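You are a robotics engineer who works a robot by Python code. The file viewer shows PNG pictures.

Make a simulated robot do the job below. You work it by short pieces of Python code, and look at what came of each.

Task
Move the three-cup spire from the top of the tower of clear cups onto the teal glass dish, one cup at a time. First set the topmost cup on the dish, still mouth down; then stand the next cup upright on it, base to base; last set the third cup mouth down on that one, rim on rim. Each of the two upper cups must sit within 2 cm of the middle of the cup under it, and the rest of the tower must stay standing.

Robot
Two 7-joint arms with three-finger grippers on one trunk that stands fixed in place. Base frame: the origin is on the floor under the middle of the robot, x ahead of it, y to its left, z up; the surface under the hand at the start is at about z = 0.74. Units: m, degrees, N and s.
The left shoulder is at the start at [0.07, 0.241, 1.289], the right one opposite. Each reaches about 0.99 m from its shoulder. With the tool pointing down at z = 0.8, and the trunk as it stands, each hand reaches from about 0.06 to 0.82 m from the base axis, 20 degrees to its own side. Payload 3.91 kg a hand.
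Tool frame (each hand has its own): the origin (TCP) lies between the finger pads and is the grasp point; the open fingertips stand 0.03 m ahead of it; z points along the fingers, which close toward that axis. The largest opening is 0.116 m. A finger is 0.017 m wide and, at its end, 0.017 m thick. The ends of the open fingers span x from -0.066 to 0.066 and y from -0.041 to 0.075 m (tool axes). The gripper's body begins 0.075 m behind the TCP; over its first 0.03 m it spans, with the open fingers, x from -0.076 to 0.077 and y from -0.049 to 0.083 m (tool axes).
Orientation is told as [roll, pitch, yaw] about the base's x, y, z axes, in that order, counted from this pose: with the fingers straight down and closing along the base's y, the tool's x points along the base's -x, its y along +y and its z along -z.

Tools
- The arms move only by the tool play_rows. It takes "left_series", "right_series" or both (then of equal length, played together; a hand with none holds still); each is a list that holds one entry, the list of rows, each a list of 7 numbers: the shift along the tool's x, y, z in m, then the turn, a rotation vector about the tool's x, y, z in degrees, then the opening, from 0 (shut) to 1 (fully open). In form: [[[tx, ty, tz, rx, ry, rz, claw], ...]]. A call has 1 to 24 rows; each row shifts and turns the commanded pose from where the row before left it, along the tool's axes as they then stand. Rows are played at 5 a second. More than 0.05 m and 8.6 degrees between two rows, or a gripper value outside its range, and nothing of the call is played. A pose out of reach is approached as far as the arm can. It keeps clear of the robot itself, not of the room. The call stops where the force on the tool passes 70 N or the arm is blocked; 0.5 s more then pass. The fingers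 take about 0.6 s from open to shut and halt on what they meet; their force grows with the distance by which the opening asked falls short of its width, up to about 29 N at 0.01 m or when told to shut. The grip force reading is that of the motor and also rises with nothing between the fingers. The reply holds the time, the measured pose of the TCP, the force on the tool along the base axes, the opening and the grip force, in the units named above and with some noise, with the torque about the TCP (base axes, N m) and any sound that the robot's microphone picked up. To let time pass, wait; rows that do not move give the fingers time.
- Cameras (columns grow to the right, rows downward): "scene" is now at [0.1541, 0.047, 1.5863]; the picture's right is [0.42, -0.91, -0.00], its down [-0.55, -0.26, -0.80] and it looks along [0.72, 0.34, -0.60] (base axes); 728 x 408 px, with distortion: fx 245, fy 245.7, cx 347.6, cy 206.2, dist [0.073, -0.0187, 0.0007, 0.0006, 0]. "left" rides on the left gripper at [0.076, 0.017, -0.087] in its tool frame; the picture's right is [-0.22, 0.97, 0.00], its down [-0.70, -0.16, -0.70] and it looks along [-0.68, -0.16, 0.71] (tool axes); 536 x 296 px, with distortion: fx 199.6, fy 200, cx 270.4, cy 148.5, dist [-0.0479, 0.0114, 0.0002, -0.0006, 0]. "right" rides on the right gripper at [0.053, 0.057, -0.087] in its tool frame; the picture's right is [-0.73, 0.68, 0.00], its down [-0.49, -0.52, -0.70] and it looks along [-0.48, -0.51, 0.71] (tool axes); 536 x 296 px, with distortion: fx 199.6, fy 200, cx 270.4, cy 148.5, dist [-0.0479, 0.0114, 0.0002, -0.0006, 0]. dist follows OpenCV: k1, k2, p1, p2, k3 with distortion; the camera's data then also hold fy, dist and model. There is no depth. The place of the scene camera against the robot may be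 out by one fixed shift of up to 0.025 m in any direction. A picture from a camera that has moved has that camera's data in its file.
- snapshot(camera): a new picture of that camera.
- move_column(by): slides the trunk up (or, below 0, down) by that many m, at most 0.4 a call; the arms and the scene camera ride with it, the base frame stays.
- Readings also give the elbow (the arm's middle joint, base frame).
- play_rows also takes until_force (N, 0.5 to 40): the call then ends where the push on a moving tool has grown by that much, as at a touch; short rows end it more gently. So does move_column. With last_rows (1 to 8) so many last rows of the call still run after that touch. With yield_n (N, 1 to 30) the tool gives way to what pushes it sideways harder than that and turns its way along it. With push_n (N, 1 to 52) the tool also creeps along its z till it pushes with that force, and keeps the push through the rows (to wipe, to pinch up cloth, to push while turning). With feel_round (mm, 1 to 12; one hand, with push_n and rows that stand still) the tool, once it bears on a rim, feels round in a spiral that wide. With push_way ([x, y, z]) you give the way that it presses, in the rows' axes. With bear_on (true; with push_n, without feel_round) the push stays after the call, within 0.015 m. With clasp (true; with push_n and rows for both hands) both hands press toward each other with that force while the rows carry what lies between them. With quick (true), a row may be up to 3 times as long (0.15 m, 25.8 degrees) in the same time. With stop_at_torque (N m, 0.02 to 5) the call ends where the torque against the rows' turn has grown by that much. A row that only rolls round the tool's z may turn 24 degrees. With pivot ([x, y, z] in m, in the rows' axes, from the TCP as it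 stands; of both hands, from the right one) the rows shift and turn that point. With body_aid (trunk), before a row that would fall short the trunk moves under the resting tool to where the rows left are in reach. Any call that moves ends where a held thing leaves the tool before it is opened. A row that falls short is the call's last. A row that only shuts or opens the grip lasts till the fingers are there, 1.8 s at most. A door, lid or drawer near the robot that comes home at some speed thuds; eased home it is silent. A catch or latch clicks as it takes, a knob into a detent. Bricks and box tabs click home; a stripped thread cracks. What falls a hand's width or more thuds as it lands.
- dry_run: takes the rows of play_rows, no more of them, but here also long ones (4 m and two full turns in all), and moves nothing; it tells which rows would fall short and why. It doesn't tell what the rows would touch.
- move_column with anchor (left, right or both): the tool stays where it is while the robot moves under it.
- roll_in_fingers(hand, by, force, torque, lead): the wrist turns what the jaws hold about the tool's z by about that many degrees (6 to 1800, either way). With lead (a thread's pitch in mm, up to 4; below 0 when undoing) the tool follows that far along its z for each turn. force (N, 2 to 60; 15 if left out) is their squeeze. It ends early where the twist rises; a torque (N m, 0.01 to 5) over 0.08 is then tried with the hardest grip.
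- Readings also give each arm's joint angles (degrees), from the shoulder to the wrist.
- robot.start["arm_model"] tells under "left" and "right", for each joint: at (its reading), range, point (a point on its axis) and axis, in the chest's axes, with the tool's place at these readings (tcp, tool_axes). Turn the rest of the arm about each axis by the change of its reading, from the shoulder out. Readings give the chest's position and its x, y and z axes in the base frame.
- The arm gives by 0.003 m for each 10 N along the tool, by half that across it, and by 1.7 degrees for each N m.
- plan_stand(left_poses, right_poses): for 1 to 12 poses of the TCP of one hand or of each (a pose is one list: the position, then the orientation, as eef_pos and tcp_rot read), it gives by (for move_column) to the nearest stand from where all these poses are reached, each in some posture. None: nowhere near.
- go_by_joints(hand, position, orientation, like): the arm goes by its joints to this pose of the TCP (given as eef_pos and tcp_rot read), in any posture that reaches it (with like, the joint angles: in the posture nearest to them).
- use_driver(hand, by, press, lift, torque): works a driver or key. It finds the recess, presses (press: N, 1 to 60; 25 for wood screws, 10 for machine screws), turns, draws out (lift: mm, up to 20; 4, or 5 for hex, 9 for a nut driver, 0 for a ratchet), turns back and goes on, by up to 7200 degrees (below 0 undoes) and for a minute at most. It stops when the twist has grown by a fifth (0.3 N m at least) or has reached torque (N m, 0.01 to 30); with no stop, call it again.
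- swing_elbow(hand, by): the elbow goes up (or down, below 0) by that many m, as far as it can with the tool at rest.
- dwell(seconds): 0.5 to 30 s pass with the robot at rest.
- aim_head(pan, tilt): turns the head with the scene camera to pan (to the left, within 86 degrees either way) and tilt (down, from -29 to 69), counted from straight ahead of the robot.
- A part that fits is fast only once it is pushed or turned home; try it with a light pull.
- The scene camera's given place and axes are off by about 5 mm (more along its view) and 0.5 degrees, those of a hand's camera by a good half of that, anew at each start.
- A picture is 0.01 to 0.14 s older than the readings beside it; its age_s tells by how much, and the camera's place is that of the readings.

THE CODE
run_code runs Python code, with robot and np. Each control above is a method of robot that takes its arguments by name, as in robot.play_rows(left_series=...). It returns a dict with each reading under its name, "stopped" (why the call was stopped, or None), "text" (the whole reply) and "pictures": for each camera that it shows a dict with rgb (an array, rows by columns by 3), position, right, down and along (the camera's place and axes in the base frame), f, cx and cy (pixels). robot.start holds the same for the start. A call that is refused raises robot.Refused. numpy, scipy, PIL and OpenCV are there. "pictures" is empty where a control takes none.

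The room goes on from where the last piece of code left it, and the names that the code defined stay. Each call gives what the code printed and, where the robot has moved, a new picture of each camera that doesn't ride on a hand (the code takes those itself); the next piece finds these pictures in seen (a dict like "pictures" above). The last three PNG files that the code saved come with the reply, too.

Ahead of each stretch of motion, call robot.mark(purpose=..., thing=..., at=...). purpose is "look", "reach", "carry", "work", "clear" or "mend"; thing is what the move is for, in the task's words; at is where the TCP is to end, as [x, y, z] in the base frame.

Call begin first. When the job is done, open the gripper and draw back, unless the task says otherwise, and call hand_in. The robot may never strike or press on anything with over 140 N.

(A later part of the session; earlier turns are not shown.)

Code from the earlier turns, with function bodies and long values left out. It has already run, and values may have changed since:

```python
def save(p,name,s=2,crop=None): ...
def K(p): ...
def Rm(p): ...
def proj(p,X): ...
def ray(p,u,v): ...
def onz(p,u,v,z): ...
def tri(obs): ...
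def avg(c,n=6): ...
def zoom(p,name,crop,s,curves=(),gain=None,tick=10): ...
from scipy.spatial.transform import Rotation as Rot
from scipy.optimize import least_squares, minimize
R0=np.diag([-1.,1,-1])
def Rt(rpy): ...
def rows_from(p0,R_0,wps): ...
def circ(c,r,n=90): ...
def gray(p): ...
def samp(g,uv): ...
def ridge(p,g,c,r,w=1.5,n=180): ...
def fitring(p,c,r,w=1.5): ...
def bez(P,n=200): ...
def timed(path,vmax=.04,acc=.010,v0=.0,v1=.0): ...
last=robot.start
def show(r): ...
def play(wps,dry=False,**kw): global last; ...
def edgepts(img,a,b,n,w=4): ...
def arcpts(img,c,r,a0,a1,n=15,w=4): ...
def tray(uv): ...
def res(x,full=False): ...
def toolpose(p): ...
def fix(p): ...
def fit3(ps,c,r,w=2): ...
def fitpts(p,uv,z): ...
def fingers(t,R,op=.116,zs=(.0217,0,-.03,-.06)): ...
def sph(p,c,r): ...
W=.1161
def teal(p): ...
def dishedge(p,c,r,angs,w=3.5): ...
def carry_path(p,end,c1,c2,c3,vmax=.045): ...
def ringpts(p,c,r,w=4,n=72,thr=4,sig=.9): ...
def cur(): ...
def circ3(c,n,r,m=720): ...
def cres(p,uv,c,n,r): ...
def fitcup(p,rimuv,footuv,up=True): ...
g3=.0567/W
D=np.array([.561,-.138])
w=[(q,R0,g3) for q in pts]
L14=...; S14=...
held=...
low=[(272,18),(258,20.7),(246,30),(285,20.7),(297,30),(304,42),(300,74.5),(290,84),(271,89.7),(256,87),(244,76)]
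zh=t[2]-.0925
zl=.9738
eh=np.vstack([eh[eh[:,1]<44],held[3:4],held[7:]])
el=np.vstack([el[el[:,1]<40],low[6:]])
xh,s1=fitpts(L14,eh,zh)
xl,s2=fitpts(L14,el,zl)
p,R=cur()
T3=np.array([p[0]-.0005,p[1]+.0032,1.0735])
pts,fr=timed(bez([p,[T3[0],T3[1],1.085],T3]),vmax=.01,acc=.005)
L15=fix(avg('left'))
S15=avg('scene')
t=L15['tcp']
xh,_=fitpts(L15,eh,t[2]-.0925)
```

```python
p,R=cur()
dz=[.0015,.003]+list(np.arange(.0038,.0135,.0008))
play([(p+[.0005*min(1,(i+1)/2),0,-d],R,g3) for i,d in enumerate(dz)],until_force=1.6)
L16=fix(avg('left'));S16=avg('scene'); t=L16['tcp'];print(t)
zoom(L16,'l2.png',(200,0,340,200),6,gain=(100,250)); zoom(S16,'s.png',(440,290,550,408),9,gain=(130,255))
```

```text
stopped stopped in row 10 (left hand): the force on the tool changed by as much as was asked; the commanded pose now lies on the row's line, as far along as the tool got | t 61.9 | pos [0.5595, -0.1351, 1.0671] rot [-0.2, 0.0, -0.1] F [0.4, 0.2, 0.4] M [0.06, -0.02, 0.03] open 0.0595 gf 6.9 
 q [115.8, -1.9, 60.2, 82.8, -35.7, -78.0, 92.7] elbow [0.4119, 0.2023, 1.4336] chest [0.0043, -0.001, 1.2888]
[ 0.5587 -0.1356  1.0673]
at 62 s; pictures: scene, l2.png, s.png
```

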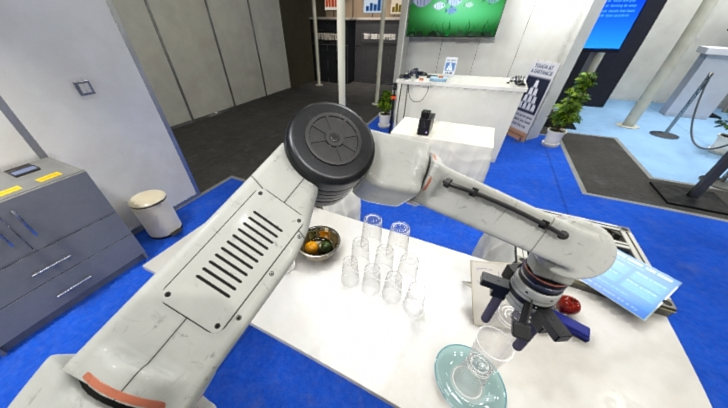

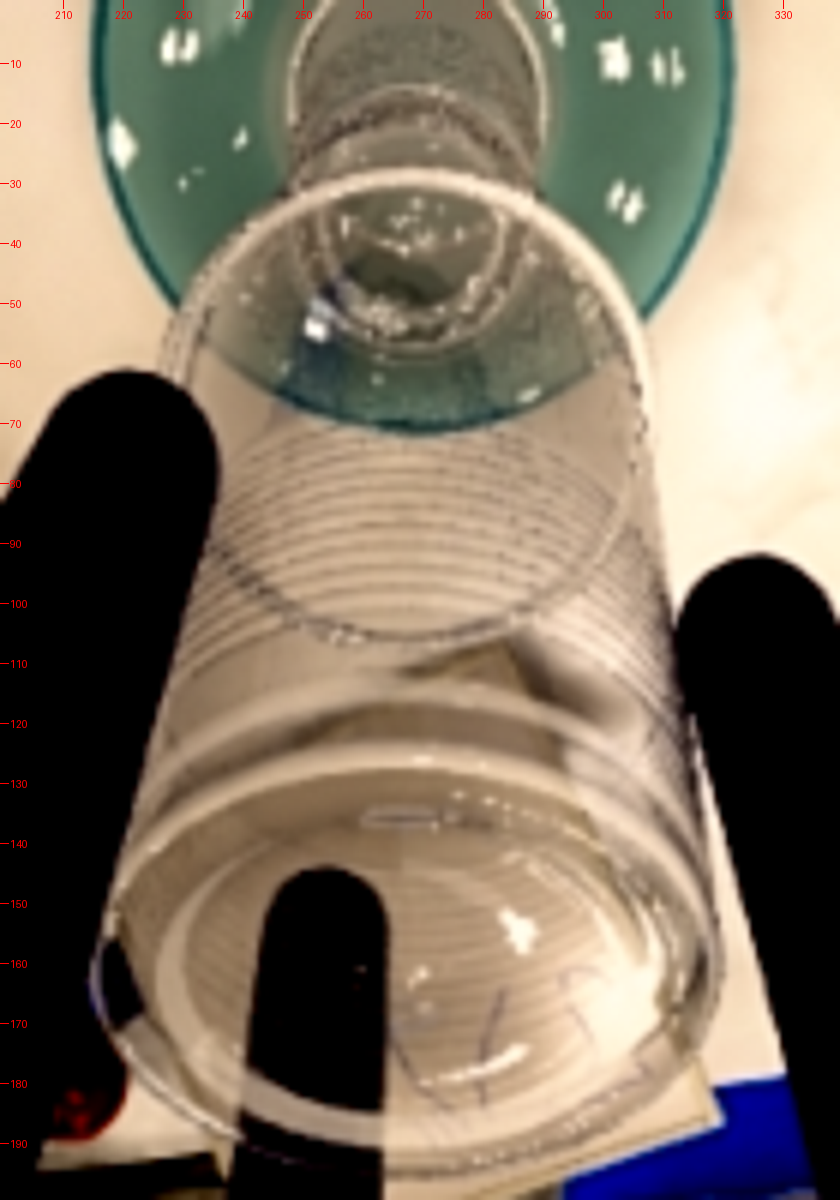

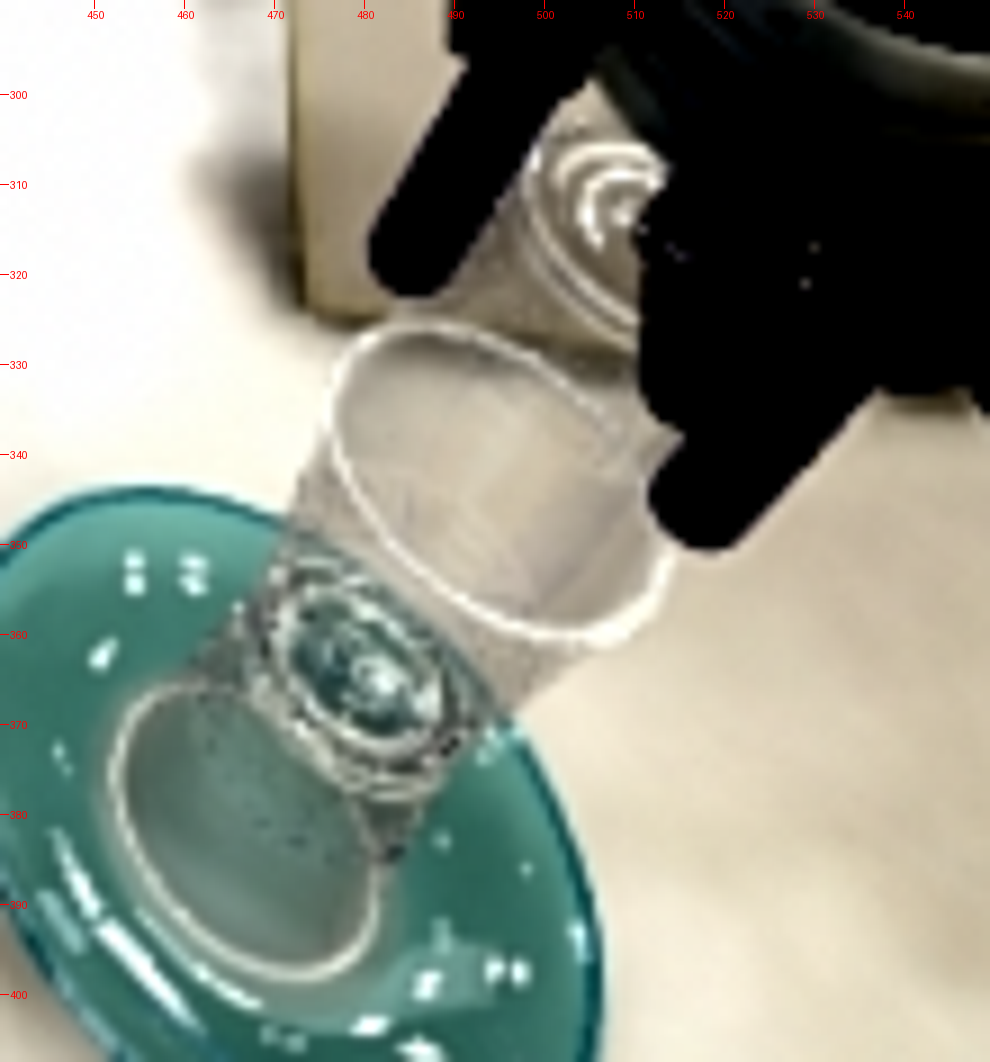

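```python
p,R=cur()
end=np.array([.56,-.09,1.23])
path=np.vstack([bez([p,p+[0,0,.07]],20)[:-1],bez([p+[0,0,.07],p+[0,0,.13],end])])
pts,fr=timed(path,vmax=.035,acc=.008)
w=[(p,R,o/W) for o in(.061,.066,.074,.084)]+[(q,R,min(1,(.096+.01*i)/W)) for i,q in enumerate(pts)]
t=play(w,dry=True);print(t)
if t.startswith('every'):
    robot.mark(purpose='clear',thing='third cup, now on top of the spire on the dish',at=end.tolist())
    play(w); print([l for l in last['text'].split('\n') if 'sound' in l or 'heard' in l])
    L17=fix(avg('left'));S17=avg('scene');R17=avg('right')
    cv=[(proj(L17,circ([.560,-.1365,z],r,40)),(255,0,0)) for z,r in[(1.089,.02),(.9745,.0368),(.86,.02),(.746,.0368)]]
    zoom(L17,'l.png',(170,0,420,130),5,cv); save(S17,'s.png',4,(230,190,600,408)); save(R17,'r.png',2)
```

```text
every row is in reach
stopped None | t 65.5 | pos [0.5619, -0.091, 1.2285] rot [-0.5, 0.2, 0.0] F [0.5, 0.3, 0.0] M [-0.02, 0.01, 0.02] open 0.1154 gf 0.1 
 q [128.5, 6.1, 65.4, 83.4, -20.5, -93.8, 92.6] elbow [0.3682, 0.2533, 1.5065] chest [0.0042, -0.0008, 1.2886]
[]
at 66 s; pictures: scene, l.png, s.png, r.png
```

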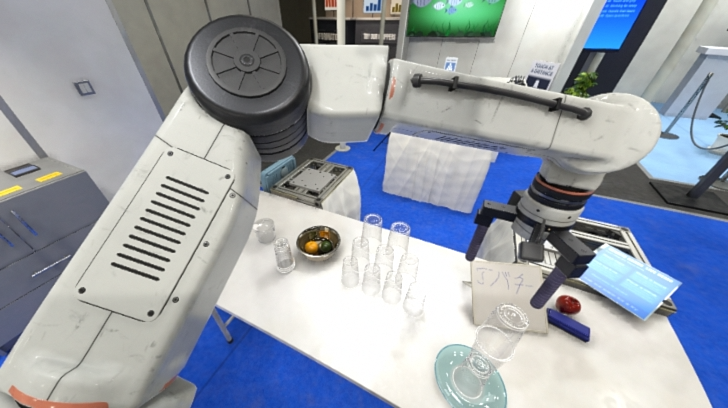

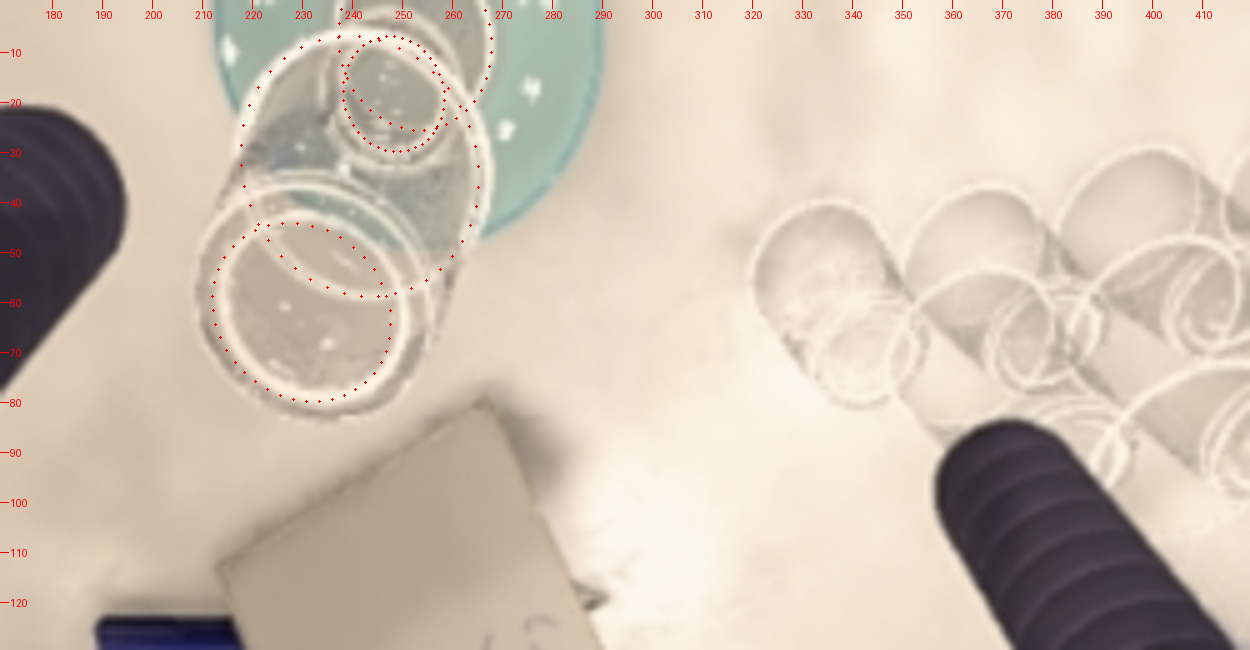

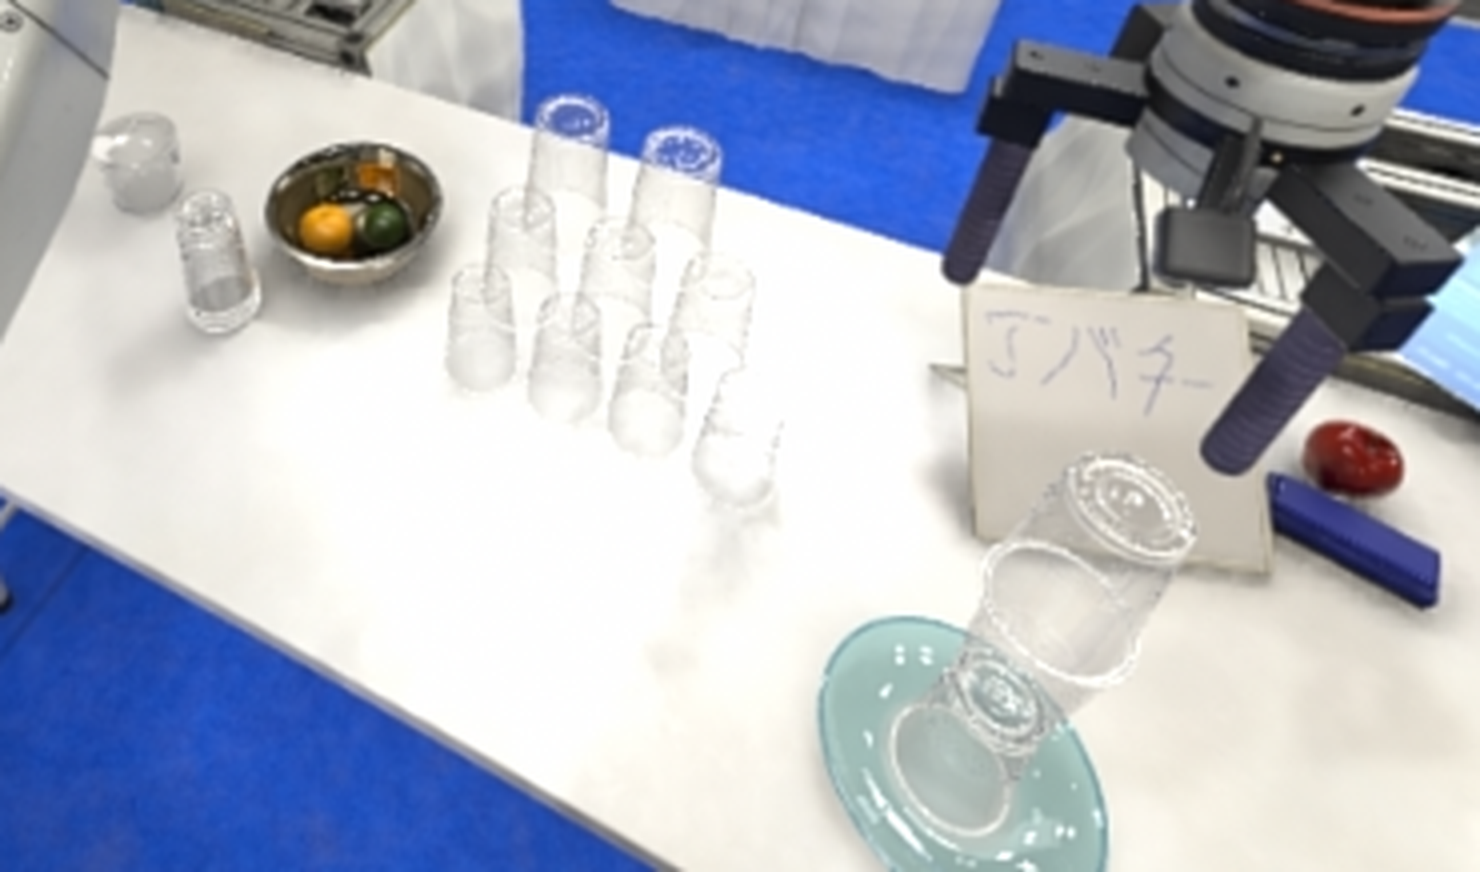

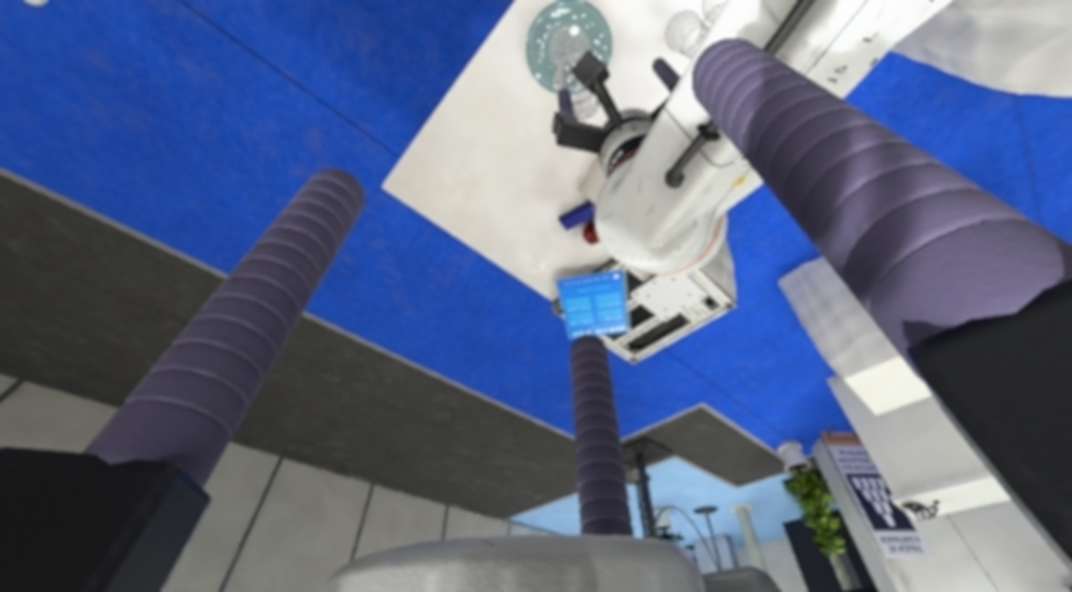

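Request:
hand_in()

```text
Handed in.
```

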